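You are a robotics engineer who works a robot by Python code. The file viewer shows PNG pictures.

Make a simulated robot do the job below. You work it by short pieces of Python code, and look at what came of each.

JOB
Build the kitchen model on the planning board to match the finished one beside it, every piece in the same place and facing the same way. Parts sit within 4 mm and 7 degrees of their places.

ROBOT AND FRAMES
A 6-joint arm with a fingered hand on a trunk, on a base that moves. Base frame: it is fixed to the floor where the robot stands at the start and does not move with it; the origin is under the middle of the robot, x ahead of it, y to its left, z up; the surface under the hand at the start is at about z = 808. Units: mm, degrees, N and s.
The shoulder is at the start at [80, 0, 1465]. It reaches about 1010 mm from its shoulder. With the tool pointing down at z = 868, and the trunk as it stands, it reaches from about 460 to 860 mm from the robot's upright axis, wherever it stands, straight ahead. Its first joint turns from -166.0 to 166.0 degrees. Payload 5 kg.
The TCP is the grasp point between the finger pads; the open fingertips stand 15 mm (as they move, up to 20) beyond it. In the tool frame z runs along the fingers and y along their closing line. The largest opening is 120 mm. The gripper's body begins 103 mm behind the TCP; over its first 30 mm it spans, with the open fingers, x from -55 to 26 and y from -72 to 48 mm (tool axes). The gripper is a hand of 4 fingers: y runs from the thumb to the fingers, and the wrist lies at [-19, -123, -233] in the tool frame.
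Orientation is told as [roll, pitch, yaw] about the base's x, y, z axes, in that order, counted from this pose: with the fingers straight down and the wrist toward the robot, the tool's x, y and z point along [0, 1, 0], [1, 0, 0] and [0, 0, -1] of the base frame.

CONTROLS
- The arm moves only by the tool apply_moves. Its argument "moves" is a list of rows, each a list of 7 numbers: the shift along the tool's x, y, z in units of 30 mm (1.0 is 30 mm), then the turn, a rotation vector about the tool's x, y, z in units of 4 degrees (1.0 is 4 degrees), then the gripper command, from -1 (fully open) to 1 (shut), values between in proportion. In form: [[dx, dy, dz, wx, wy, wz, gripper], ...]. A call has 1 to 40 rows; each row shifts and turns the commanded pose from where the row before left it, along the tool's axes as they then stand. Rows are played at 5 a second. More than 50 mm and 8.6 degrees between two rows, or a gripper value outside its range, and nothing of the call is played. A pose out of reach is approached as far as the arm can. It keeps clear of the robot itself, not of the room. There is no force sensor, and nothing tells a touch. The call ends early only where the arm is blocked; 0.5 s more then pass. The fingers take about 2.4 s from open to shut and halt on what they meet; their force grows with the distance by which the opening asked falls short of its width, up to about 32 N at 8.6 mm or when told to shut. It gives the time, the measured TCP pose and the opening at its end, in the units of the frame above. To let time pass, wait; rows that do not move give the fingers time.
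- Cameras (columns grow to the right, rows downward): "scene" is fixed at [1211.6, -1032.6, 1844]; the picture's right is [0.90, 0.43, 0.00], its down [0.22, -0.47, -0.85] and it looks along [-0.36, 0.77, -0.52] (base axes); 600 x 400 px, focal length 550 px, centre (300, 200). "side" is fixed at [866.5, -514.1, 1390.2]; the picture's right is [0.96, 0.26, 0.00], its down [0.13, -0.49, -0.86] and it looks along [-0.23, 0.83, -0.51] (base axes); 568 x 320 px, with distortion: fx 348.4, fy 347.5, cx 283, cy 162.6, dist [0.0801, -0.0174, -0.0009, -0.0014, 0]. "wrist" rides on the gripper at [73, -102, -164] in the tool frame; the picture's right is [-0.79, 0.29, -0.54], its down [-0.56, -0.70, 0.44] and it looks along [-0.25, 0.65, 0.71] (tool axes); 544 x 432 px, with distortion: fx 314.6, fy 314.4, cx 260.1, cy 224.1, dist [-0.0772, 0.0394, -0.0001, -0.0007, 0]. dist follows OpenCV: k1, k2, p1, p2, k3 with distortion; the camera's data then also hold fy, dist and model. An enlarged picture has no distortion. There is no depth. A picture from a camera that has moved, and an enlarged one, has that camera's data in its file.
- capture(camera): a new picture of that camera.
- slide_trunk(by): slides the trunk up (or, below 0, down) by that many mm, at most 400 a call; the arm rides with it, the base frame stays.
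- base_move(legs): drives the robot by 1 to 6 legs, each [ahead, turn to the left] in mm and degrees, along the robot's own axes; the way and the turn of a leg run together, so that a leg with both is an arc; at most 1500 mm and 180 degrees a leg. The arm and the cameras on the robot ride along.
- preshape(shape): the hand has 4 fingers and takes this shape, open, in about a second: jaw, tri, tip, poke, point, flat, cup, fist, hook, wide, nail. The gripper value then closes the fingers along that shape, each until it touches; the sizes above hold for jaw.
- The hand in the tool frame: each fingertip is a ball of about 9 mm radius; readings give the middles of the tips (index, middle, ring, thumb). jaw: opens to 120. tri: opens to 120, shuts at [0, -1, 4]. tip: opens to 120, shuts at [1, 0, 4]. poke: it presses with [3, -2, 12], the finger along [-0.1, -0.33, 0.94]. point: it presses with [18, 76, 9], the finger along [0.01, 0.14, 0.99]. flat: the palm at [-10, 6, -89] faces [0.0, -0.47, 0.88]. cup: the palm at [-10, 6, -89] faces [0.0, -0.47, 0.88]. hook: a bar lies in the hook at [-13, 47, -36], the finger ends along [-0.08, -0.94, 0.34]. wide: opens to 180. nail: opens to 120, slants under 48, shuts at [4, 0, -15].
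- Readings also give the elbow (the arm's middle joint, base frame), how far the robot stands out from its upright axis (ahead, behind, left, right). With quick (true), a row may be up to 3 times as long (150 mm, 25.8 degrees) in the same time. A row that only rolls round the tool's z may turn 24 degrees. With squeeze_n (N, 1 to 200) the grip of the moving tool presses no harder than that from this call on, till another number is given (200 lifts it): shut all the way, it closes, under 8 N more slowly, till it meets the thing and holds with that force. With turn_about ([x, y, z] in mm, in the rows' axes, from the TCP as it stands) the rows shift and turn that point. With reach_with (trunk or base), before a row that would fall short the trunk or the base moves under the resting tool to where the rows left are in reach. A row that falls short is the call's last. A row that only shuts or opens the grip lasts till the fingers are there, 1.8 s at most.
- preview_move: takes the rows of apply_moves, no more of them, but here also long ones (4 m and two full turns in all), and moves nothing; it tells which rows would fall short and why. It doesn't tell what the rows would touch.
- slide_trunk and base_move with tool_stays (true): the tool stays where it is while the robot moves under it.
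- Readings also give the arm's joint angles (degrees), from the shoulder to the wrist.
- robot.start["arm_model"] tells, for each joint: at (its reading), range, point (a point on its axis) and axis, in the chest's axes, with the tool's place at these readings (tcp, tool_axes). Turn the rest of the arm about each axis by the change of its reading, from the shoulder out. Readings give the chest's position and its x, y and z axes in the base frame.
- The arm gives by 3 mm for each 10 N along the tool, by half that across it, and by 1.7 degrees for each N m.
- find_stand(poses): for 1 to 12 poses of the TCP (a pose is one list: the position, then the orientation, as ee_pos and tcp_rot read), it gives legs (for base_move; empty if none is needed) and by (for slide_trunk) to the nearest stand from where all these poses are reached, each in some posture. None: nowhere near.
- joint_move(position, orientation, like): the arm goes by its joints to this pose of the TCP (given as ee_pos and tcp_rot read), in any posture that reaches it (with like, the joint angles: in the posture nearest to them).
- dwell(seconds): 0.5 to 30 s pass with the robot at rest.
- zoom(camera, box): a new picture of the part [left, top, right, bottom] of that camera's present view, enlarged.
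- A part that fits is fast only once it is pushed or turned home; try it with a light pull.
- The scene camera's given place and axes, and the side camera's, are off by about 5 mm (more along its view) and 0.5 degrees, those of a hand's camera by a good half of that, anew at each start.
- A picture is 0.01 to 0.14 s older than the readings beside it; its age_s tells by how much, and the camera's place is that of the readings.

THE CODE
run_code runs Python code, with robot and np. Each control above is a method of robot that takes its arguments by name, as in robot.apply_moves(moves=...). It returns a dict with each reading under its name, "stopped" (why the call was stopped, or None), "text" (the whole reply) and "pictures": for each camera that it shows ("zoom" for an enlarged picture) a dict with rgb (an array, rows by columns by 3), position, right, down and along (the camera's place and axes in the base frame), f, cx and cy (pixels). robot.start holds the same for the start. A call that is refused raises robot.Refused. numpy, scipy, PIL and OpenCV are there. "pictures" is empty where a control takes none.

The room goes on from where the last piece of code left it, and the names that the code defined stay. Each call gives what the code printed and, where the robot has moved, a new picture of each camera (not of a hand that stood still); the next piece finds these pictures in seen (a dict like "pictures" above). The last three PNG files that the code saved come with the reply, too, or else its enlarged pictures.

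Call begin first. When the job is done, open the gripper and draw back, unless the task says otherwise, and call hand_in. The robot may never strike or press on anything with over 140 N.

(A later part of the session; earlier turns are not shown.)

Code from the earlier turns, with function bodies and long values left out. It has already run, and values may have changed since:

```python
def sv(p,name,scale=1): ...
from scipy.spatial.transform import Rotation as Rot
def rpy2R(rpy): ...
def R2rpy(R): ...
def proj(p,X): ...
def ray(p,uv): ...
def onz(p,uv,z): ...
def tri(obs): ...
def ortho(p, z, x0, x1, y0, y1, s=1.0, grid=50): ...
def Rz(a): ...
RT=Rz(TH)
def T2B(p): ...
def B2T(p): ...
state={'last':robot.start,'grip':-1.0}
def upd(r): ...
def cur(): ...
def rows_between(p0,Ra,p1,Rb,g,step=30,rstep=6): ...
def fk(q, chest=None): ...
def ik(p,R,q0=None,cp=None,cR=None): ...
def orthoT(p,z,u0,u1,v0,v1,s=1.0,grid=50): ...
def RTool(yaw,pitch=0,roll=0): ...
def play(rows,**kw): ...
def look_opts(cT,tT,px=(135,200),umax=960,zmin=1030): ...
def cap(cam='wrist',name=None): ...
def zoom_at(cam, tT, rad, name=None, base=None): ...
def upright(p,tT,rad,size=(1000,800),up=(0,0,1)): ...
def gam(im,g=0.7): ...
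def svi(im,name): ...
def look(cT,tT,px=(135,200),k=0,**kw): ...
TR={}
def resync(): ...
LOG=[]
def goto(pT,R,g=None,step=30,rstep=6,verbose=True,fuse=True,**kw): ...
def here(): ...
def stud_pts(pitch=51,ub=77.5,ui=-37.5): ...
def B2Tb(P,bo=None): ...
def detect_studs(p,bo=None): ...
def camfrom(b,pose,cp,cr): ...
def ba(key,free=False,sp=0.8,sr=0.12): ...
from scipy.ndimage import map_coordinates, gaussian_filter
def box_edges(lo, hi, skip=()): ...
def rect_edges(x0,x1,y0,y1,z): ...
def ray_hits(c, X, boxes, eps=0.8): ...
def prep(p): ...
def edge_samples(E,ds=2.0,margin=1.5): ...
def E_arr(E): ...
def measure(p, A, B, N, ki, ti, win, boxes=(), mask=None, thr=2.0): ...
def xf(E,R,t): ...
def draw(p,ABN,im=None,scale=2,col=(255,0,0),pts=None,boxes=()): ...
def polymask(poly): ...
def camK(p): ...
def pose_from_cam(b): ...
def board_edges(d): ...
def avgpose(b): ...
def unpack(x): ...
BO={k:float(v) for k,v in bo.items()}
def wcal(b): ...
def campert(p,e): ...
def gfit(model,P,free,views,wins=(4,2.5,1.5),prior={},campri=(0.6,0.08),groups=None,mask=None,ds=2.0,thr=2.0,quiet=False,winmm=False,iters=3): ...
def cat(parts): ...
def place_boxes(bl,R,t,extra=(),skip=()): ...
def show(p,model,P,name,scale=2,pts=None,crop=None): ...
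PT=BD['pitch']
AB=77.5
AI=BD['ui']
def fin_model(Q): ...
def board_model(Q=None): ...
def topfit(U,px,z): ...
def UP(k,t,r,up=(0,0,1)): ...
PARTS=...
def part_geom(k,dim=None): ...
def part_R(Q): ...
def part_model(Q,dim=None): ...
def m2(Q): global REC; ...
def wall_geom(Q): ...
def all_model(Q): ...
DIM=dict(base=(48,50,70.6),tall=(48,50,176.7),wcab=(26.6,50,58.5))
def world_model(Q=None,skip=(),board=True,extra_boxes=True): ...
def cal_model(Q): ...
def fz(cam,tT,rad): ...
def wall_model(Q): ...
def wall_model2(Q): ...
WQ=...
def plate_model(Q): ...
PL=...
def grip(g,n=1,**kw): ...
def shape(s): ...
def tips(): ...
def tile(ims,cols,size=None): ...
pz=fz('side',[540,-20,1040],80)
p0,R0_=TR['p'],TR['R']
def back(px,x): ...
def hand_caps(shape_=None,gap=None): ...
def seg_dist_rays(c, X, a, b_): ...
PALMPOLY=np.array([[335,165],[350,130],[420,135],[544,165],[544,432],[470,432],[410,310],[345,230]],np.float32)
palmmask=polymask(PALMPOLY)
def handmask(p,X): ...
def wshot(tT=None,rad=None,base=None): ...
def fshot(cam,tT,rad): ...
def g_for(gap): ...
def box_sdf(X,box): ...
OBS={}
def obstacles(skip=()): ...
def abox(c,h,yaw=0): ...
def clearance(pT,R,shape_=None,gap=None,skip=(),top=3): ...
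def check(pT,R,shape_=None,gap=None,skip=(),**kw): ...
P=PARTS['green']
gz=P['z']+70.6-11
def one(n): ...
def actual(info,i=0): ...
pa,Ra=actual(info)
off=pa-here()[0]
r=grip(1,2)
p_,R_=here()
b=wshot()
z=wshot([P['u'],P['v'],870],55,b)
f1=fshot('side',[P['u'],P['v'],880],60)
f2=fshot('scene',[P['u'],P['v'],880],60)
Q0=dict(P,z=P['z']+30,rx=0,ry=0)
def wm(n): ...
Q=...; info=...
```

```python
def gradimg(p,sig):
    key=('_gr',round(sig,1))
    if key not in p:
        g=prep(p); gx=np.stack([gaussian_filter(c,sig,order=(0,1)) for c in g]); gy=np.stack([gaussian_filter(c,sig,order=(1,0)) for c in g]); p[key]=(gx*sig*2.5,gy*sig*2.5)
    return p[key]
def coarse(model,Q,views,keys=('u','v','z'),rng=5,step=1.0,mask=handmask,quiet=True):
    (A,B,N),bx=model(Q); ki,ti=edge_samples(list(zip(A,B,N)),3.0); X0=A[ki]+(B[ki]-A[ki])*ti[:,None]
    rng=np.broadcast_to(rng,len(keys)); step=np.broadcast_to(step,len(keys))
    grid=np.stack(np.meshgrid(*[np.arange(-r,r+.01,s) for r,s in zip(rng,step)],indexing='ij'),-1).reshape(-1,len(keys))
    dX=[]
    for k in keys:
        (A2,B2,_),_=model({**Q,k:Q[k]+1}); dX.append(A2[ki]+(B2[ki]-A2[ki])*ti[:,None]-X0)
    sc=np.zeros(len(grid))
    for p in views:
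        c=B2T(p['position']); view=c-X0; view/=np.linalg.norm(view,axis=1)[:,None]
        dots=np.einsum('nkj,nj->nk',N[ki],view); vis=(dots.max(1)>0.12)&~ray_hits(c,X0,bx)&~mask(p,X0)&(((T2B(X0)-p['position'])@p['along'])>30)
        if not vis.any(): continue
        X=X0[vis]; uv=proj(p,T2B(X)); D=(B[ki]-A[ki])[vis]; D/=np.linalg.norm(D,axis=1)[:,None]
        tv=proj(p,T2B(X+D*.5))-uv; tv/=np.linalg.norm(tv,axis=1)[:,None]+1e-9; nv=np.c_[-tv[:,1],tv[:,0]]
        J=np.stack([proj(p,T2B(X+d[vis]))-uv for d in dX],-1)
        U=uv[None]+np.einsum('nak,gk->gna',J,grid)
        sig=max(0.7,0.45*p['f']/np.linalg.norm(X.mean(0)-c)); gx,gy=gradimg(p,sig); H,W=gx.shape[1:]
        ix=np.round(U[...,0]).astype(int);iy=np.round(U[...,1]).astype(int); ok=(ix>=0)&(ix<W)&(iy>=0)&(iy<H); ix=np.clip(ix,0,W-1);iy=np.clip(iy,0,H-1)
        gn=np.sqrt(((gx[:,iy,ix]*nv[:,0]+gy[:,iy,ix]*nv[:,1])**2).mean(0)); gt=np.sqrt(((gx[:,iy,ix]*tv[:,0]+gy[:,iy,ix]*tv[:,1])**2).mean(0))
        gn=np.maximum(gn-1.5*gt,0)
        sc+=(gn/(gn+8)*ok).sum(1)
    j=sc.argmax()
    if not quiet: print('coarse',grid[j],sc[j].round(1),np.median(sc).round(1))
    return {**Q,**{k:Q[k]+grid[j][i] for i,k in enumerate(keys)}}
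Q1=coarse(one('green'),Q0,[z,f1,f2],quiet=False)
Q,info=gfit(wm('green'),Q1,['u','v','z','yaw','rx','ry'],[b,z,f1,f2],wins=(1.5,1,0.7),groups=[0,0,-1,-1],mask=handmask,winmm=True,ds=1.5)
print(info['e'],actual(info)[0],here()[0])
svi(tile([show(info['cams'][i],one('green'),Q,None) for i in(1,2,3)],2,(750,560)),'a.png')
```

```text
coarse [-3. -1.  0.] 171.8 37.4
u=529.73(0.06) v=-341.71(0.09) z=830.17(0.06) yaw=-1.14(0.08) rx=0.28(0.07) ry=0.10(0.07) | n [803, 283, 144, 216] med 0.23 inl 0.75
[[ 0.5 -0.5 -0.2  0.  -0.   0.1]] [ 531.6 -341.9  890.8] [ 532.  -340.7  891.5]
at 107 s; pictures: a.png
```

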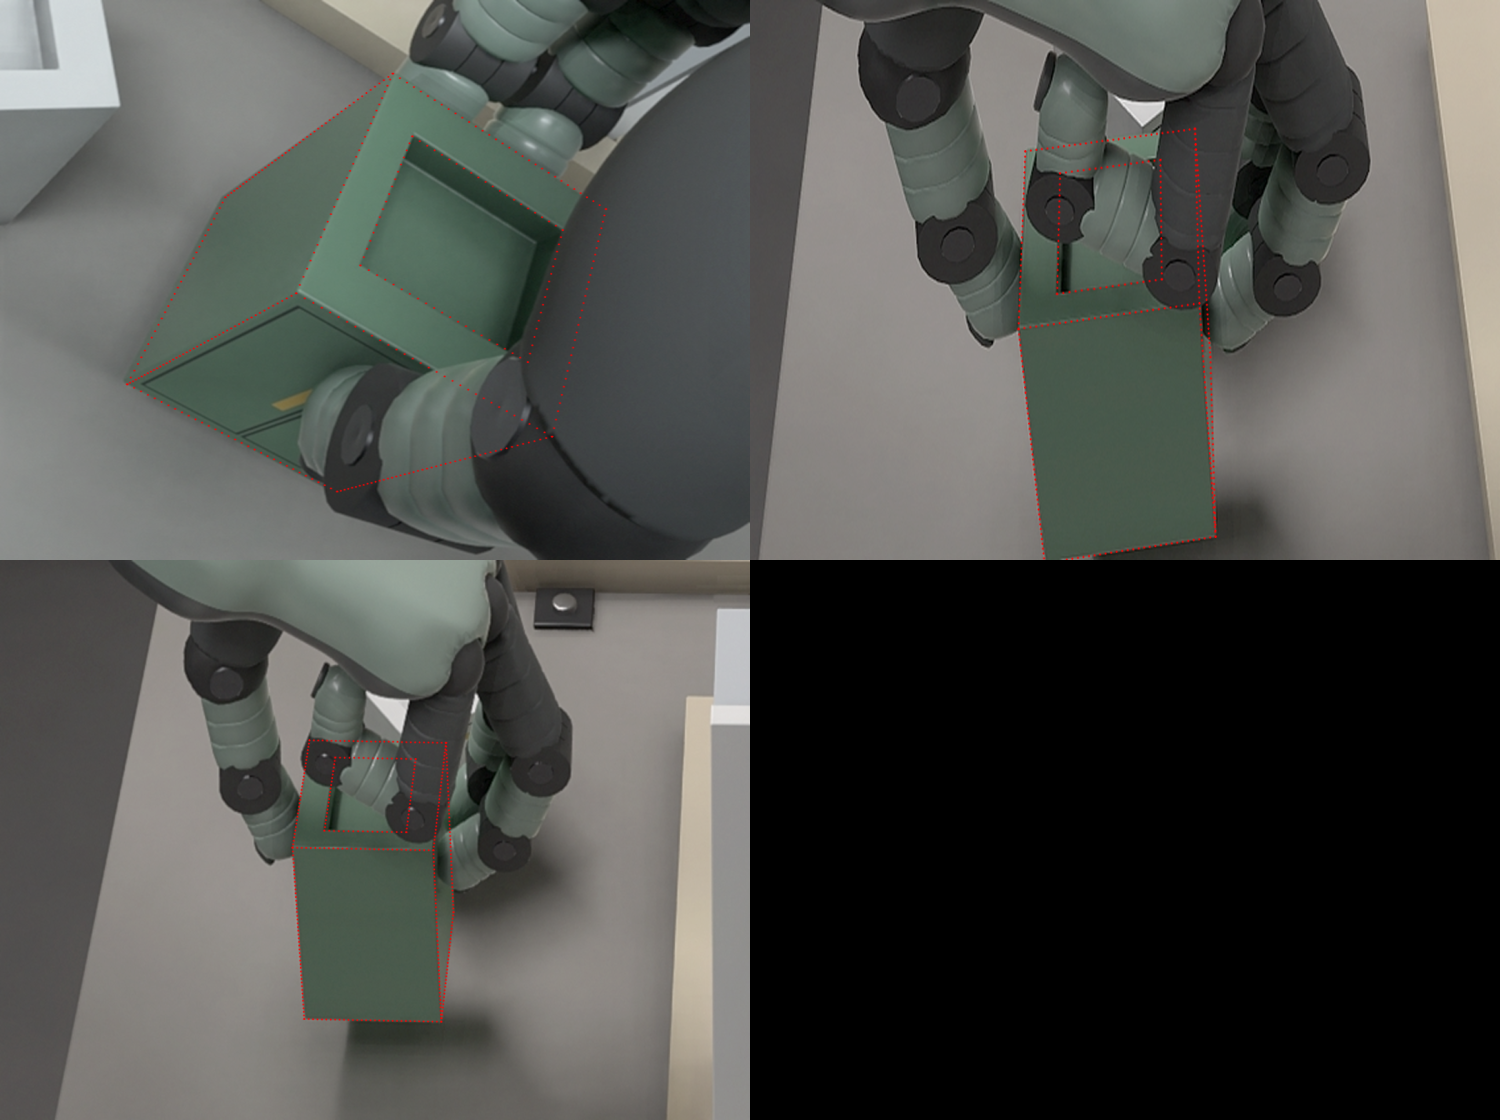

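```python
HELD={}
def getQ(n): return PARTS[n] if n in PARTS else PL[n] if n in PL else WQ if n=='wall' else MISC[n]
MISC={}; MODELS={}
def model_of(n):
    if n in PARTS: return part_model
    if n in PL: return lambda Q: (plate_model0(Q))
    if n=='wall': return wall_model
    return MODELS[n]
def plate_model0(Q):
    ex=rect_edges(Q['ha']-Q['hd']/2,Q['ha']+Q['hd']/2,Q['hb']-Q['hw']/2,Q['hb']+Q['hw']/2,0)
    return place_boxes([([-Q['d']/2,-Q['l']/2,-Q['t']],[Q['d']/2,Q['l']/2,0])],part_R(Q),np.array([Q['u'],Q['v'],Q['z']]),ex)
def Qpose(Q): return np.array([Q['u'],Q['v'],Q['z']]),part_R(Q)
def setpose(Q,t,R):
    y=np.degrees(np.arctan2(R[1,0],R[0,0])); e=Rot.from_matrix(Rz(y).T@R).as_euler('xyz',degrees=True)
    return {**Q,'u':float(t[0]),'v':float(t[1]),'z':float(t[2]),'yaw':float(y+e[2]),'rx':float(e[0]),'ry':float(e[1])}
def hold(n,Q):
    p,R=here(); Rt=RT.T@R; t,Rp=Qpose(Q); HELD.clear(); HELD.update(n=n,t=Rt.T@(t-p),R=Rt.T@Rp); getQ(n).update(Q)
def heldQ(p=None,R=None):
    if p is None: p,R=here()
    Rt=RT.T@R; return setpose(getQ(HELD['n']),p+Rt@HELD['t'],Rt@HELD['R'])
def tool_for(t,yaw,rx=0,ry=0):
    Rp=part_R(dict(yaw=yaw,rx=rx,ry=ry)); Rt=Rp@HELD['R'].T; return np.array(t,float)-Rt@HELD['t'],RT@Rt
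def box_pts(bx,ds=8):
    cen,R,h=bx; g=[np.linspace(-a,a,max(2,int(2*a/ds)+1)) for a in h]
    G=np.stack(np.meshgrid(*g,indexing='ij'),-1).reshape(-1,3); G=G[(np.abs(np.abs(G)-h)<1e-6).any(1)]; return G@R.T+cen
def path_check(wps,skip=(),gap=None,shape_=None,start=None,q0=None,ds=20,cp=None,cR=None):
    p0,Ra=start or here(); q=np.array(q0 if q0 is not None else state['last']['joint angles']); worst={}; emax=0; dqmax=0
    skip=tuple(skip)+((HELD['n'],) if HELD else ()); O=obstacles(skip); C=hand_caps(shape_,gap)
    HP=np.concatenate([a+(b_-a)*np.linspace(0,1,7)[:,None] for a,b_,r in C]); rr=np.repeat([r for a,b_,r in C],7); qs=[]
    for k,(p1,Rb) in enumerate(wps):
        p1=np.array(p1,float); rv=Rot.from_matrix(Ra.T@Rb).as_rotvec(); n=int(max(1,np.linalg.norm(p1-p0)/ds,np.degrees(np.linalg.norm(rv))/8))
        for i in range(1,n+1):
            p=p0+(p1-p0)*i/n; R=Ra@Rot.from_rotvec(rv*i/n).as_matrix()
            q2,e,pts=ik(T2B(p),R,q,cp,cR); dqmax=max(dqmax,np.abs(q2-q).max()); q=q2; emax=max(emax,e); pts=B2T(pts); qs.append(q)
            sets=[('hand',HP@(RT.T@R).T+p,rr),('arm',np.concatenate([pts[1]+(pts[2]-pts[1])*np.linspace(0,1,8)[:,None],pts[2]+(pts[4]-pts[2])*np.linspace(0,1,10)[:,None]]),np.r_[np.full(8,72),np.linspace(72,55,10)])]
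            if HELD: sets.append(('held',np.concatenate([box_pts(b_) for b_ in model_of(HELD['n'])(heldQ(p,R))[1]]),0))
            for nm,Pn,r_ in sets:
                for on,bx in O.items():
                    d=float((box_sdf(Pn,bx)-r_).min())
                    if d<worst.get((nm,on),(1e9,))[0]: worst[nm,on]=(round(d,1),k)
        p0,Ra=p1,Rb
    w=sorted([(v[0],*k,v[1]) for k,v in worst.items()]); qs=np.array(qs)
    return dict(e=round(emax,1),dq=round(dqmax,1),clear=w[:4],q=q,q6=(qs[:,5].min().round(1),qs[:,5].max().round(1)),elb=qs[:,3].min().round(1))
def route(wps,margin=6,skip=(),step=30,dry=False,fuse=True,gap=None,verbose=False,rstep=6):
    c=path_check(wps,skip,gap)
    ok=c['e']<0.5 and c['dq']<25 and c['clear'][0][0]>=margin
    if dry or not ok or verbose: print('route',c)
    if dry: return ok
    if not ok: raise RuntimeError('route refused')
    for i,(p,R) in enumerate(wps):
        r=goto(p,R,step=step,rstep=rstep,verbose=(i==len(wps)-1),fuse=fuse)
        if r.get('stopped') or np.linalg.norm(np.array(r['ee_pos'])-T2B(p))>8: raise RuntimeError('move fell short')
def scene_model(n,near=260):
    mo=model_of(n); c=Qpose(getQ(n))[0] if not(HELD and HELD['n']==n) else Qpose(heldQ())[0]
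    L=[part_model(p) for k,p in PARTS.items() if k!=n and p.get('trust',True) and np.hypot(p['u']-c[0],p['v']-c[1])<near]+[board_model()]
    st=cat([x[0] for x in L]); ob=list(obstacles((n,'table','board','room')).values())
    def m(Q):
        a,b_=mo(Q); return cat([a,st]),b_+ob
    def m1(Q):
        a,b_=mo(Q); return a,b_+ob
    return m,m1
def observe(n,Q0,free=('u','v','z','yaw','rx','ry'),rng=3,rad=60,fixed=('side','scene'),fn='a.png',ckeys=('u','v','z'),wrist=True,prior=None,centers=None):
    m,m1=scene_model(n); bx=model_of(n)(Q0)[1][0]; cen=bx[0]; V=[];G=[]
    if wrist:
        b=wshot(); V=[b]+[wshot(c_,rad,b) for c_ in (centers or [cen])]; G=[0]*len(V)
    for c in fixed:
        for c_ in (centers or [cen]): V.append(fshot(c,c_,rad)); G.append(-1)
    Q1=coarse(m1,Q0,V[1:] if wrist else V,keys=ckeys,rng=rng) if np.max(rng)>0 else Q0
    Q1={'rx':0,'ry':0,**Q1}
    Q,info=gfit(m,Q1,list(free),V,wins=(1.6,1,0.7),groups=G,mask=handmask,winmm=True,ds=1.5,campri=(0.6,0.08) if wrist else None,prior=prior or {'rx':3,'ry':3,'yaw':3})
    if fn: svi(tile([show(c,m1,Q,None) for c in info['cams'][1 if wrist else 0:]],2 if len(V)!=4 else 3,(600,450)),fn)
    LAST.update(V=V,info=info,Q=Q); return Q,info
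LAST={}
def inboard(Q):
    t,R=Qpose(Q); l=(t-[BO['u'],BO['v'],BO['z']])@Rz(BO['yaw']); return np.round(np.r_[l,(Q['yaw']-BO['yaw']+180)%360-180,Q.get('rx',0),Q.get('ry',0)],2).tolist()
def slot(a,b_,z=0): return B2Tb([[a,b_,z]])[0]
TGT=dict(tblack=(AB,2.5*PT),orange=(AB,1.5*PT),green=(AB,.5*PT),dish=(AB,-.5*PT),oven=(AB,-1.5*PT),tgrey=(AB,-2.5*PT),blue=(AI,PT),white=(AI,0),dgrey=(AI,-PT))
hold('green',Q)
p_,R_=here(); pt,Rt_=tool_for(slot(*TGT['green'],14),BO['yaw'])
route([(np.r_[p_[:2],985],R_),(np.r_[pt[:2],985],Rt_),(pt,Rt_)],verbose=True)
Q,info=observe('green',heldQ()); hold('green',Q); print(inboard(Q),TGT['green'],info['e'],actual(info)[0]-here()[0])
```

```text
route {'e': 0.0, 'dq': np.float64(4.2), 'clear': [(13.9, 'held', 'board', 2), (29.3, 'held', 'table', 2), (34.2, 'held', 'white', 0), (46.1, 'hand', 'fin1', 0)], 'q': array([-37.5,  12.8,   0. ,  81.9,  -9.9, -58.9,  16. ]), 'q6': (np.float64(-82.0), np.float64(-58.9)), 'elb': np.float64(81.9)}
at [657.4  82.7 891.4] err [ 1.9 -1.   0.7] rot [0.17, -0.2, -0.07] gap 42.8 q [-37.4  12.9   0.   82.   -9.6 -58.7  15.9]
u=654.46(0.07) v=85.06(0.09) z=831.33(0.08) yaw=-0.78(0.06) rx=0.74(0.07) ry=0.17(0.07) | n [1074, 415, 936, 1109] med 0.31 inl 0.68
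[78.57, 28.26, 15.99, -0.01, 0.74, 0.17] (77.5, 25.582951482889953) [[-0.3  1.   0.   0.  -0.1 -0. ]] [0.9 0.6 0.5]
at 113 s; pictures: scene, wrist, side, a.png
```

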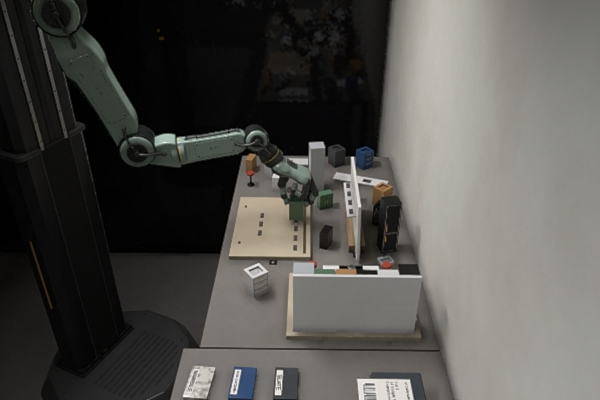

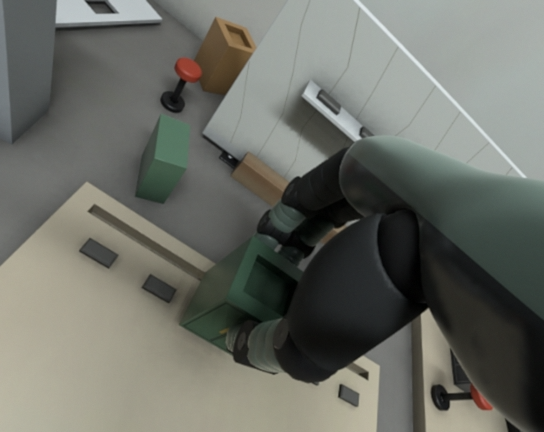

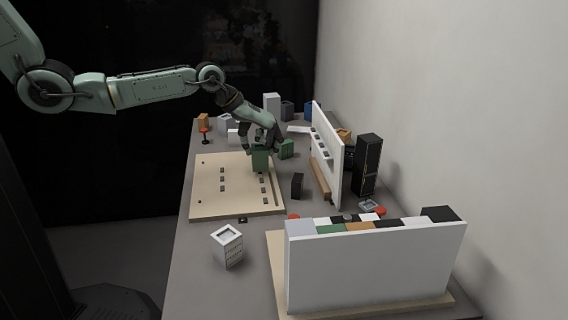

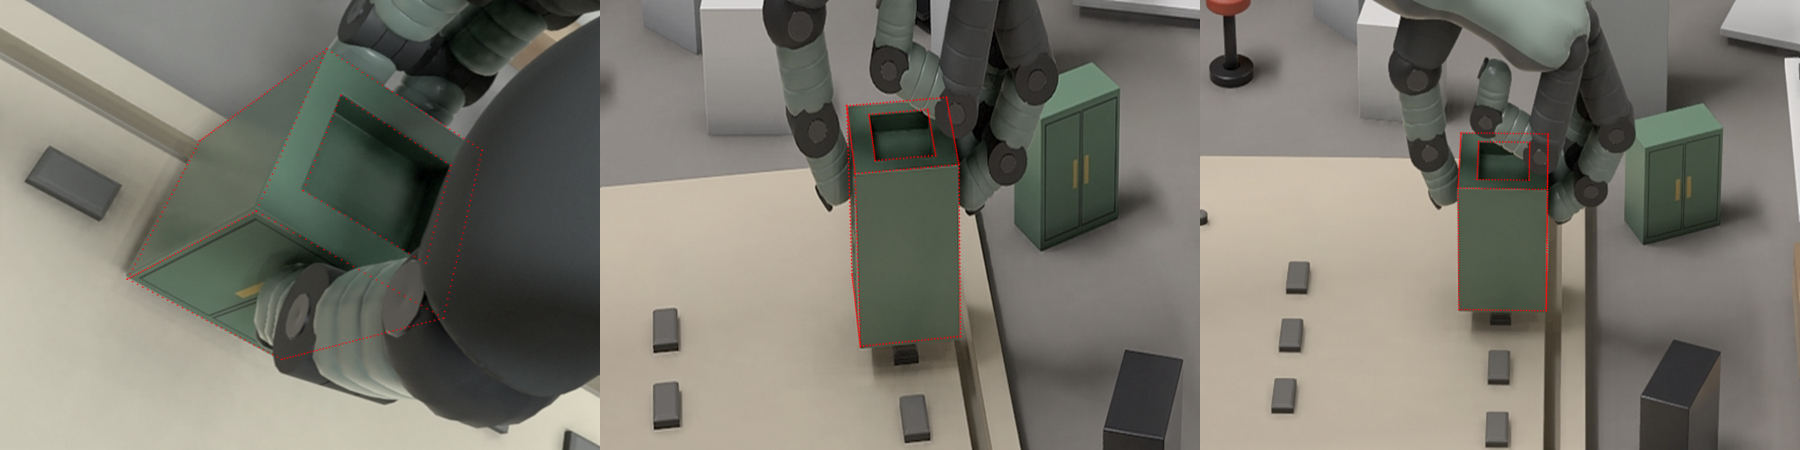

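```python
def part_to(a,b_,z,dyaw=0,step=4,rx=0,ry=0):
    pt,Rt_=tool_for(slot(a,b_,z),BO['yaw']+dyaw,rx,ry); goto(pt,Rt_,step=step,fuse=False,verbose=False); upd(robot.dwell(seconds=0.5))
def obs_held(**kw):
    n=HELD['n']; Q,info=observe(n,heldQ(),**kw); pred=inboard(heldQ()); hold(n,Q); print('  pred',pred,'meas',inboard(Q)); return Q
part_to(*TGT['green'],7); obs_held(rng=2,fn=None)
part_to(*TGT['green'],6); obs_held(rng=1,fn=None)
part_to(*TGT['green'],2,step=2); obs_held(rng=2,fn='a.png')
```

```text
u=651.94(0.07) v=82.94(0.08) z=821.10(0.08) yaw=-0.84(0.06) rx=-0.19(0.06) ry=0.24(0.07) | n [1057, 402, 887, 1089] med 0.30 inl 0.68
  pred [77.5, 25.58, 7.0, 0.0, 0.0, 0.0] meas [76.09, 26.1, 5.75, -0.07, -0.19, 0.24]
u=654.68(0.06) v=80.66(0.08) z=821.61(0.07) yaw=-1.67(0.05) rx=-0.70(0.05) ry=-1.07(0.06) | n [1007, 425, 866, 1109] med 0.29 inl 0.71
  pred [77.5, 25.58, 6.0, 0.0, -0.0, 0.0] meas [78.85, 23.86, 6.27, -0.9, -0.7, -1.07]
u=653.40(0.06) v=82.14(0.07) z=816.45(0.07) yaw=-0.34(0.05) rx=0.08(0.05) ry=-0.11(0.06) | n [1013, 421, 955, 1101] med 0.27 inl 0.73
  pred [77.5, 25.58, 2.0, 0.0, 0.0, 0.0] meas [77.55, 25.31, 1.11, 0.43, 0.08, -0.11]
at 117 s; pictures: scene, wrist, side, a.png
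```

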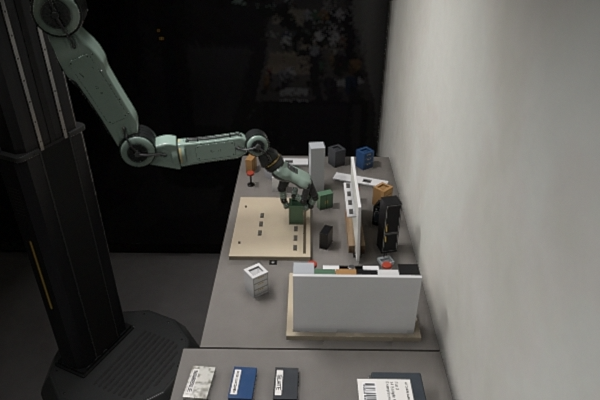

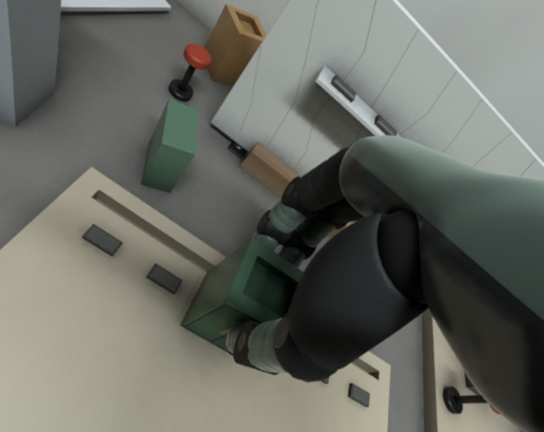

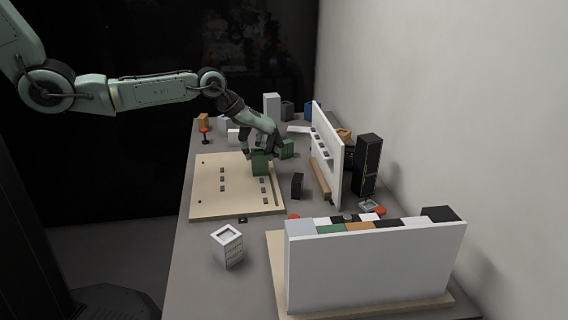

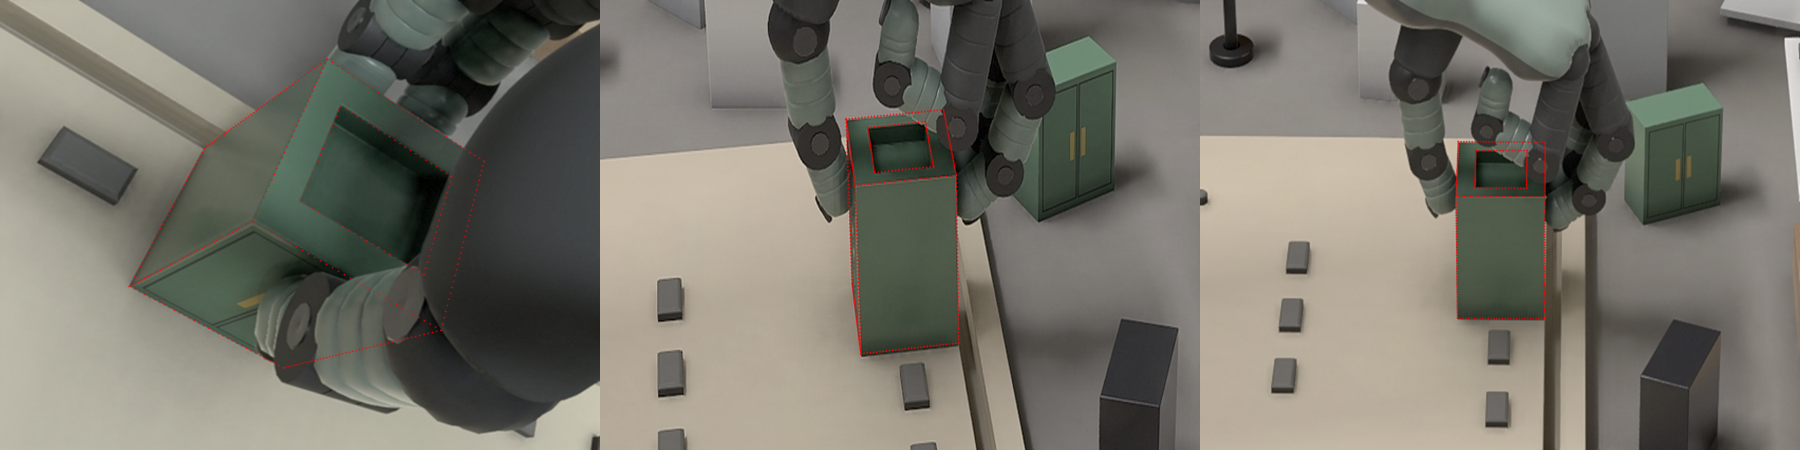

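```python
for p1,R,p,Rn,q in LOG[-5:]: print(B2T(p1),B2T(p-p1),np.round(np.degrees(RT.T@Rot.from_matrix(Rn@R.T).as_rotvec()),2).tolist(),q)
part_to(*TGT['green'],-0.7,step=2); obs_held(rng=1,fn=None)
def release(extra=16,up=40,width=48):
    n=HELD['n']; Q=heldQ(); HELD.clear(); getQ(n).update(Q)
    grip(g_for(width+extra)); upd(robot.dwell(seconds=0.5))
    p_,R_=here(); goto(p_+[0,0,up],R_,step=10,fuse=False,verbose=False); return n
release()
Q,info=observe('green',PARTS['green'],rng=2); print(inboard(Q))
```

```text
[655.5  83.7 985. ] [-1.2 -0.   0.3] [0.17, -0.2, -0.07] [-37.4, 14.1, 0.0, 96.0, -8.7, -73.8, 13.3]
[655.5  83.7 890.7] [ 1.9 -1.   0.7] [0.17, -0.2, -0.07] [-37.4, 12.9, 0.0, 82.0, -9.6, -58.7, 15.9]
[654.5  81.7 881.8] [-0.3  1.1 -1.6] [-0.0, 0.1, 0.02] [-37.8, 12.7, 0.0, 80.5, -11.0, -57.4, 16.6]
[655.6  81.  882.1] [ 0.7 -0.3 -0.9] [-0.19, 0.45, -0.04] [-37.6, 12.9, 0.0, 80.2, -10.9, -57.3, 16.3]
[655.4  82.  877.8] [ 0.4  1.1 -0.2] [-0.01, -0.02, 0.25] [-36.8, 13.2, 0.0, 79.3, -8.5, -56.8, 14.3]
u=653.52(0.06) v=82.65(0.07) z=816.24(0.08) yaw=-0.66(0.05) rx=0.12(0.05) ry=-0.09(0.06) | n [1041, 418, 926, 1098] med 0.29 inl 0.69
  pred [77.5, 25.58, -0.7, 0.0, 0.0, 0.0] meas [77.67, 25.83, 0.9, 0.11, 0.12, -0.09]
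u=653.65(0.05) v=83.07(0.07) z=816.05(0.06) yaw=-0.87(0.06) rx=0.28(0.05) ry=-0.15(0.05) | n [1093, 494, 1097, 1363] med 0.30 inl 0.70
[77.79, 26.25, 0.7, -0.1, 0.28, -0.15]
at 121 s; pictures: scene, wrist, side, a.png
```

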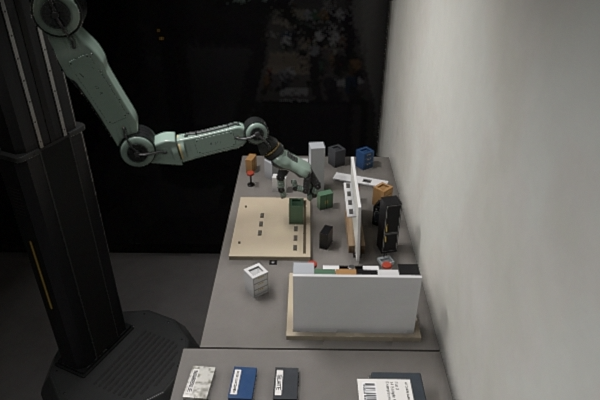

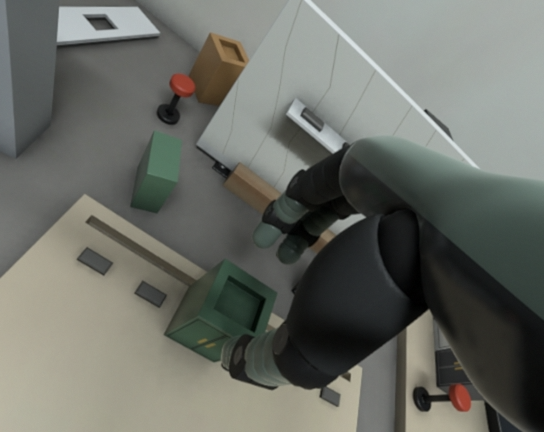

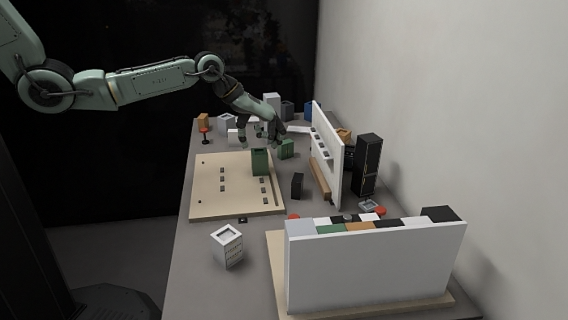

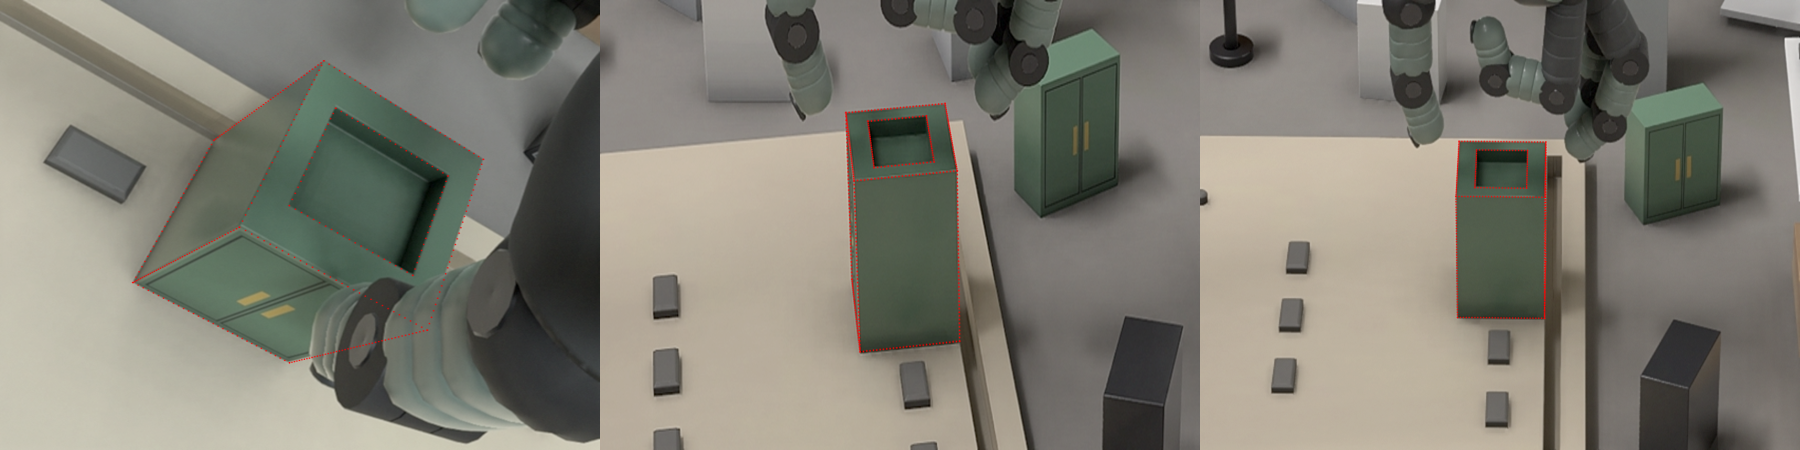

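```python
z1=wshot(slot(AB-24,TGT['green'][1]+25,2),12); z2=fshot('side',slot(AB,TGT['green'][1]-25,2),10); z3=fshot('scene',slot(AB,TGT['green'][1]-25,2),10)
Qn=dict(PARTS['green'],**dict(zip(('u','v','z'),slot(*TGT['green'],0))),yaw=BO['yaw'],rx=0,ry=0)
def mm(Q):
    a,b_=part_model(Q); return cat([a,board_model()[0]]),b_
svi(tile([show(c,mm,Qn,None) for c in (z1,z2,z3)],2,(800,600)),'a.png')
PARTS['green'].update(Q)
```

```text
at 121 s; pictures: a.png
```

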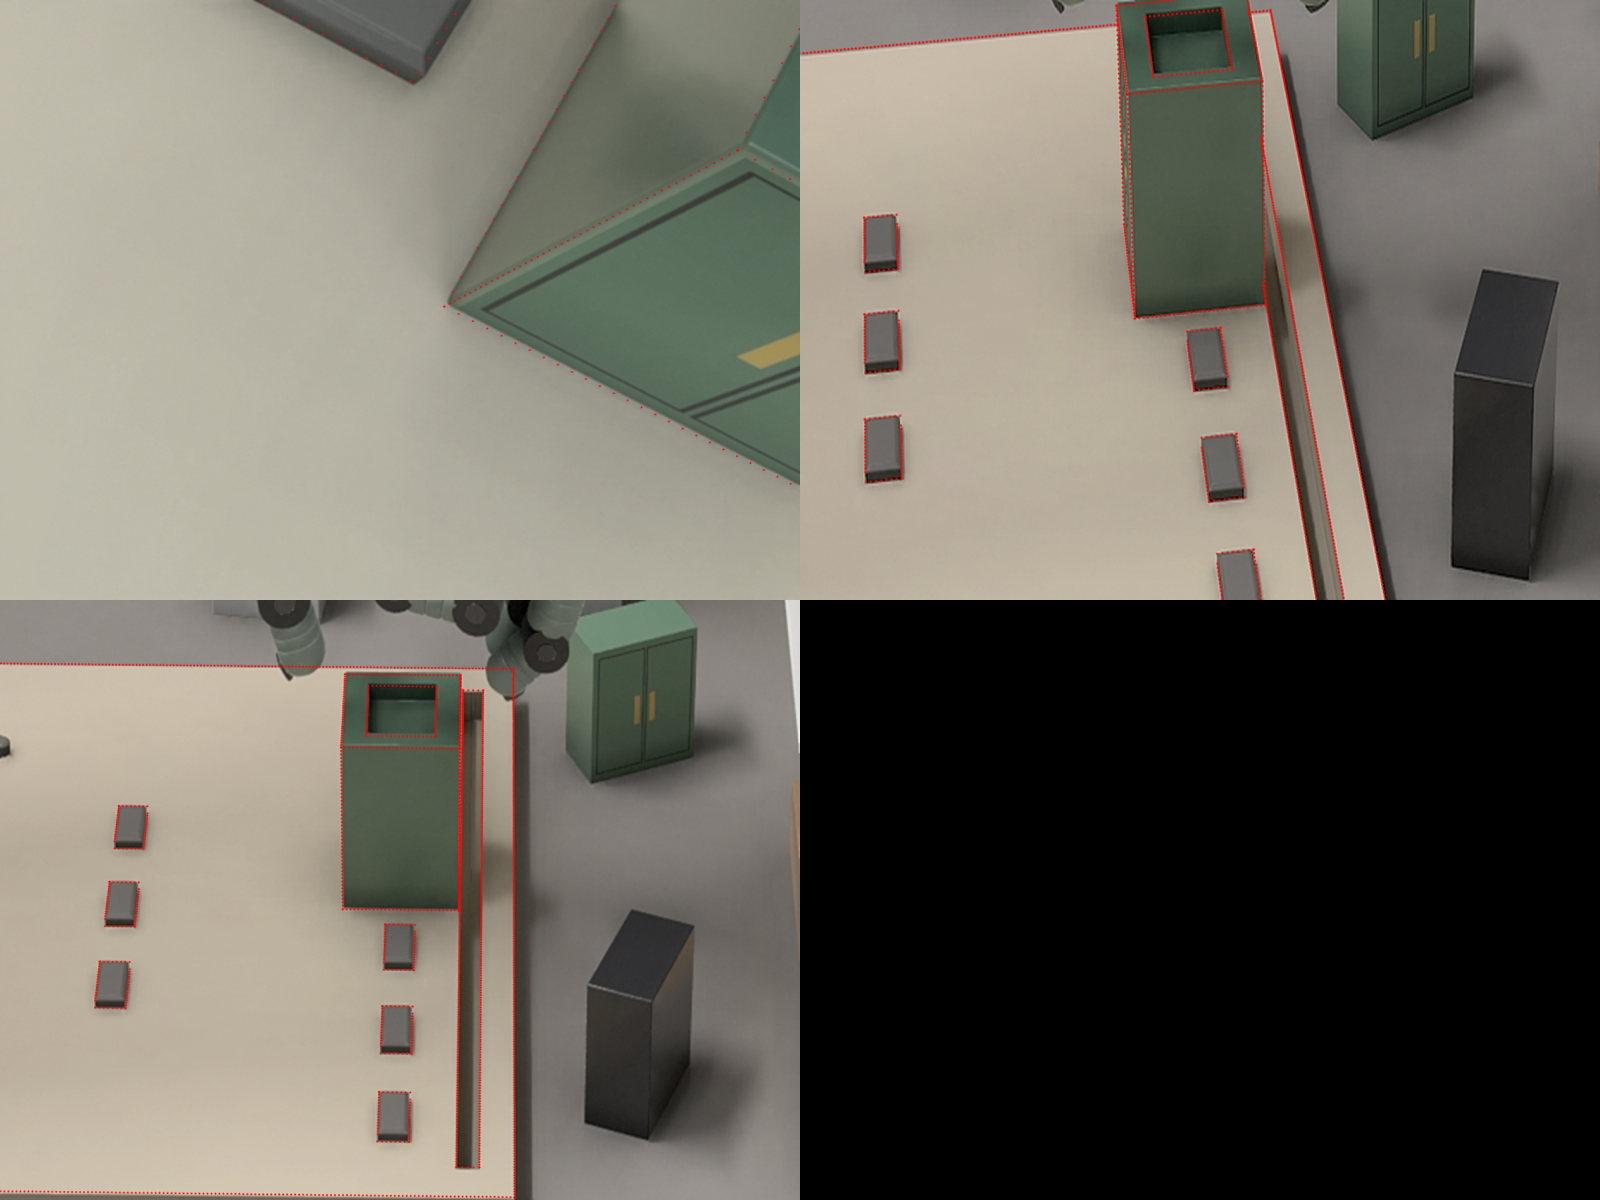

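```python
DIM['base']=(48,50,71.2); PARTS['green']['z']=BO['z']
def top_of(n): 
    Q=getQ(n); return Q['z']+(DIM[Q['k']][2] if n in PARTS else 0)
def width_of(n,rel): 
    d,w,h=DIM[PARTS[n]['k']]; return d if round(rel/90)%2==0 else w
def wrap(a): return (a+180)%360-180
def options(n,depth=11,open_=20,cp=None,cR=None,shape_='tri'):
    Q=getQ(n)
    for rel in(0,90,180,-90):
        y=wrap(Q['yaw']+rel); p=np.array([Q['u'],Q['v'],top_of(n)-depth]); R=RTool(y)
        q,e,pts=ik(T2B(p),R,[-30,25,0,90,0,-80,-y*0.8],cp,cR); q2,e2,_=ik(T2B(p+[0,0,110]),R,q,cp,cR)
        if e<8: print(n,'rel',rel,'yaw',round(y),q,round(e,1),'up',round(e2,1),q2[5].round(),clearance(p,R,shape_,width_of(n,rel)+open_,(n,'table')))
def pick(n,rel,depth=11,open_=20,sq=8,ztravel=1000,lift=25,fixed=('side','scene'),via=(),tilt=0,margin=6,hover=28):
    Q=getQ(n); w=width_of(n,rel); y=wrap(Q['yaw']+rel); R=RTool(y,0,0)@Rot.from_euler('y',tilt,degrees=True).as_matrix(); top=top_of(n)
    grip(g_for(w+open_)); p_,R_=here()
    wps=[(np.r_[p_[:2],max(p_[2],ztravel)],R_)]+list(via)+[([Q['u'],Q['v'],ztravel],R),([Q['u'],Q['v'],top+hover],R)]
    route(wps,margin=margin); upd(robot.dwell(seconds=0.5))
    Qm,info=observe(n,Q,free=('u','v','yaw'),ckeys=('u','v'),rng=4,fixed=fixed,fn=None)
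    off=actual(info)[0]-here()[0]; print('moved by',np.round([Qm['u']-Q['u'],Qm['v']-Q['v'],Qm['yaw']-Q['yaw']],1),'off',off); Q.update(Qm)
    R=RTool(wrap(Q['yaw']+rel))@Rot.from_euler('y',tilt,degrees=True).as_matrix()
    pg=np.array([Q['u'],Q['v'],top-depth])-0.6*off+(RT.T@R)[:,1]*1.0
    route([(np.r_[pg[:2],top+18],R),(pg,R)],margin=2,step=12,fuse=False,skip=('table',))
    grip(1,squeeze_n=sq); r=grip(1,2); tp=tips(); print('gap',r['finger_gap'],tp.tolist())
    ymid=(tp[0,1]+tp[3,1])/2 if r['shape']!='tri' else ((tp[0,1]+tp[1,1])/2+tp[3,1])/2
    sh=(RT.T@R)[:,1]*(ymid+1.0)
    hold(n,{**Q,'u':Q['u']+sh[0],'v':Q['v']+sh[1]})
    p_,R_=here(); goto(p_+[0,0,lift],R_,step=8,fuse=False,verbose=False); upd(robot.dwell(seconds=0.5))
    return obs_held(rng=3,fixed=fixed)
options('white')
for y in(-90,):
    for z in(876,950): check([*slot(*TGT['white'])[:2],z],RTool(y),'tri',50)
```

```text
white rel 90 yaw -144 [ -12.1   32.     0.    46.7  -27.7 -103.4  130.7] 0.0 up 32.2 -115.0 [(57.3, 'finb', 0), (88.1, 'fin3', 1), (103.4, 'fin1', 21)]
white rel 180 yaw -54 [ -6.6   3.5   0.   88.8 -23.3 -62.8  41. ] 0.0 up 0.0 -80.0 [(58.2, 'finb', 3), (76.5, 'fin1', 4), (100.2, 'board', 0)]
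white rel -90 yaw 36 [ 13.4  16.1   0.   72.1  36.1 -79.2 -78.3] 0.0 up 0.0 -94.0 [(51.8, 'finb', 6), (71.7, 'fin3', 7), (94.9, 'fin1', 17)]
chk [537.8  58.4 876. ] q [ -50.7   16.7    0.    73.9  -34.3 -105.6  110.6] e 0.0 elbow [ 211.6   33.8 1143.9] [(46.1, 'board', 3), (61.5, 'table', 3), (77.2, 'green', 3)]
chk [537.8  58.4 950. ] q [ -50.6   16.6    0.    86.1  -37.  -115.   103. ] e 3.5 elbow [ 210.9   33.2 1143.5] [(95.3, 'green', 3), (120.1, 'board', 3), (135.5, 'table', 3)]
at 121 s; pictures: none, as the robot has not moved
```

```python
def trunk(by):
    c0=state['last']['chest position'][2]; r=upd(robot.slide_trunk(by=by)); resync(); print('chest',r['chest position'],'tcp',here()[0])
p_,R_=here(); goto(np.r_[p_[:2],960],R_,verbose=False)
trunk(28)
pick('white',-90,ztravel=985);
```

```text
chest [1.4, 0.2, 1551.0] tcp [655.1  82.8 987.1]
at [ 544.5 -249.2  898.8] err [ 0.4 -0.6 -0.4] rot [0.23, 0.54, 0.03] gap 69.7 q [ 13.1  16.2   0.   73.8  35.7 -80.8 -76.9]
u=544.04(0.03) v=-248.97(0.04) yaw=125.97(0.05) | n [1082, 308, 335, 464] med 0.19 inl 0.75
moved by [-0.1 -0.4  0.1] off [ 0.3 -0.3 -0. ]
at [ 544.  -248.4  860.4] err [-0.7 -0.2  0.2] rot [-0.22, -0.04, 0.03] gap 69.7 q [ 13.2  16.8   0.   66.4  36.6 -75.  -81.3]
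gap 45.0 [[12.2, 30.4, 5.1], [-11.2, 31.3, 4.7], [-33.3, -6.7, -75.7], [-0.1, -34.5, 3.9]]
u=543.01(0.05) v=-249.21(0.13) z=823.57(0.14) yaw=126.46(0.05) rx=0.04(0.06) ry=-0.67(0.05) | n [1005, 219, 308, 412] med 0.16 inl 0.80
  pred [-28.01, -307.72, 9.66, 126.74, 0.0, 0.0] meas [-28.37, -307.49, 8.23, 127.23, 0.04, -0.67]
at 134 s; pictures: scene, wrist, side, a.png
```

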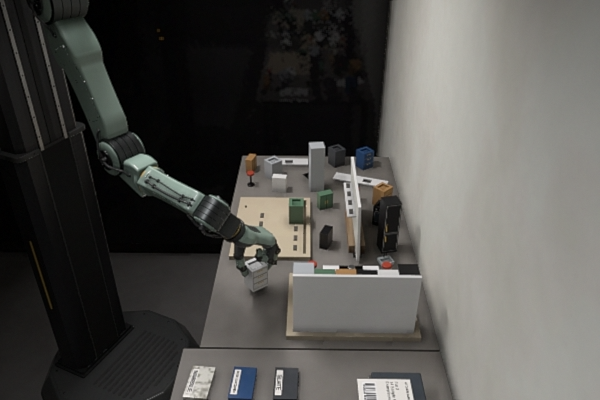

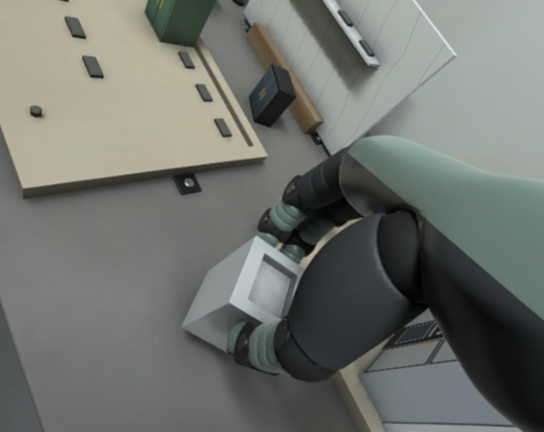

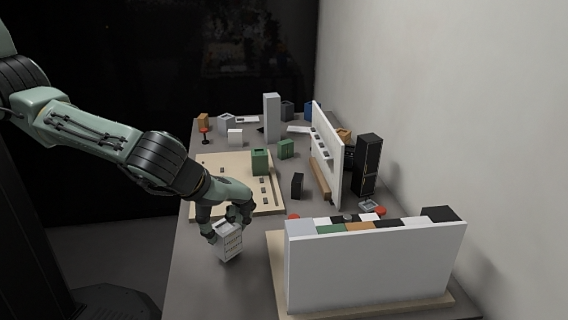

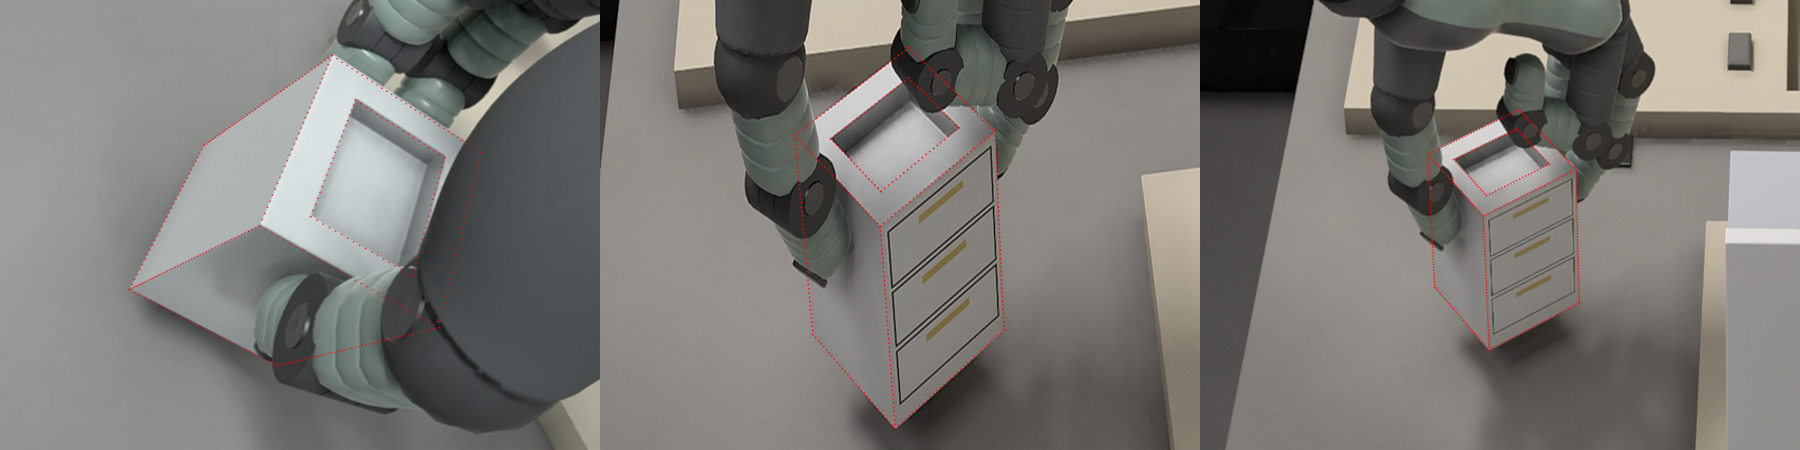

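```python
def hover(ab,z=14,ztravel=985,via=(),margin=5,skip=(),**kw):
    p_,R_=here(); pt,Rt_=tool_for(slot(*ab,z),BO['yaw'])
    route([(np.r_[p_[:2],ztravel],R_)]+list(via)+[(np.r_[pt[:2],ztravel],Rt_),(pt,Rt_)],margin=margin,skip=skip); upd(robot.dwell(seconds=0.5))
    return obs_held(rng=3,**kw)
def seat(ab,z0=0,steps=(8,),fixed=('side','scene'),**kw):
    for z in steps: part_to(*ab,z0+z); Q=obs_held(rng=2,fn=None,fixed=fixed,**kw)
    part_to(*ab,z0+2,step=2); Q=obs_held(rng=2,fn=None,fixed=fixed,**kw)
    m=inboard(Q)
    if m[2]-z0>3.8: print('not engaged'); return False
    part_to(*ab,z0-1.0,step=2); Q=obs_held(rng=2,fixed=fixed,**kw); m=inboard(Q)
    return m[2]-z0<1.2 and np.hypot(m[0]-ab[0],m[1]-ab[1])<1.6
def finish(width=48,up=40,extra=16,**kw):
    n=release(extra,up,width); Q,info=observe(n,getQ(n),rng=2,**kw); getQ(n).update(Q); print('final',n,inboard(Q),TGT.get(n))
hover(TGT['white'],ztravel=925,via=[([530,-130,925],RTool(-25))],fn=None)
ok=seat(TGT['white']); print(ok)
if ok: finish(50)
```

```text
at [539.8  54.8 890.6] err [ 1.6 -1.7 -0.4] rot [-0.15, 0.13, -0.14] gap 45.1 q [ -50.1   17.9    0.    69.8  -33.6 -104.2  112.5]
u=536.99(0.05) v=55.74(0.07) z=829.40(0.06) yaw=-1.22(0.05) rx=0.01(0.07) ry=0.67(0.05) | n [1169, 301, 553, 1107] med 0.21 inl 0.76
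  pred [-37.58, -0.23, 13.95, -0.02, -0.02, 0.02] meas [-38.49, -2.65, 14.06, -0.45, 0.01, 0.67]
u=537.55(0.05) v=59.31(0.08) z=824.03(0.06) yaw=0.14(0.05) rx=0.68(0.07) ry=-0.22(0.05) | n [1219, 295, 542, 1115] med 0.21 inl 0.76
  pred [-37.76, 0.0, 8.0, 0.0, -0.0, 0.0] meas [-37.98, 0.93, 8.69, 0.91, 0.68, -0.22]
u=537.81(0.05) v=58.90(0.09) z=815.83(0.08) yaw=-1.88(0.05) rx=-0.66(0.08) ry=-0.16(0.05) | n [1163, 291, 606, 1122] med 0.22 inl 0.77
  pred [-37.76, 0.0, 2.0, 0.0, -0.0, 0.0] meas [-37.71, 0.53, 0.49, -1.11, -0.66, -0.16]
u=538.20(0.05) v=58.85(0.08) z=815.33(0.07) yaw=-0.97(0.05) rx=0.14(0.07) ry=-0.29(0.05) | n [1205, 292, 624, 1116] med 0.23 inl 0.77
  pred [-37.76, -0.0, -1.0, 0.0, -0.0, 0.0] meas [-37.33, 0.49, -0.01, -0.2, 0.14, -0.29]
True
u=538.03(0.06) v=58.52(0.09) z=815.31(0.06) yaw=-1.01(0.06) rx=-0.23(0.07) ry=-0.15(0.05) | n [1331, 372, 632, 1179] med 0.23 inl 0.73
final white [-37.49, 0.15, -0.03, -0.24, -0.23, -0.15] (-37.764501688712684, 0)
at 148 s; pictures: scene, wrist, side, a.png
```

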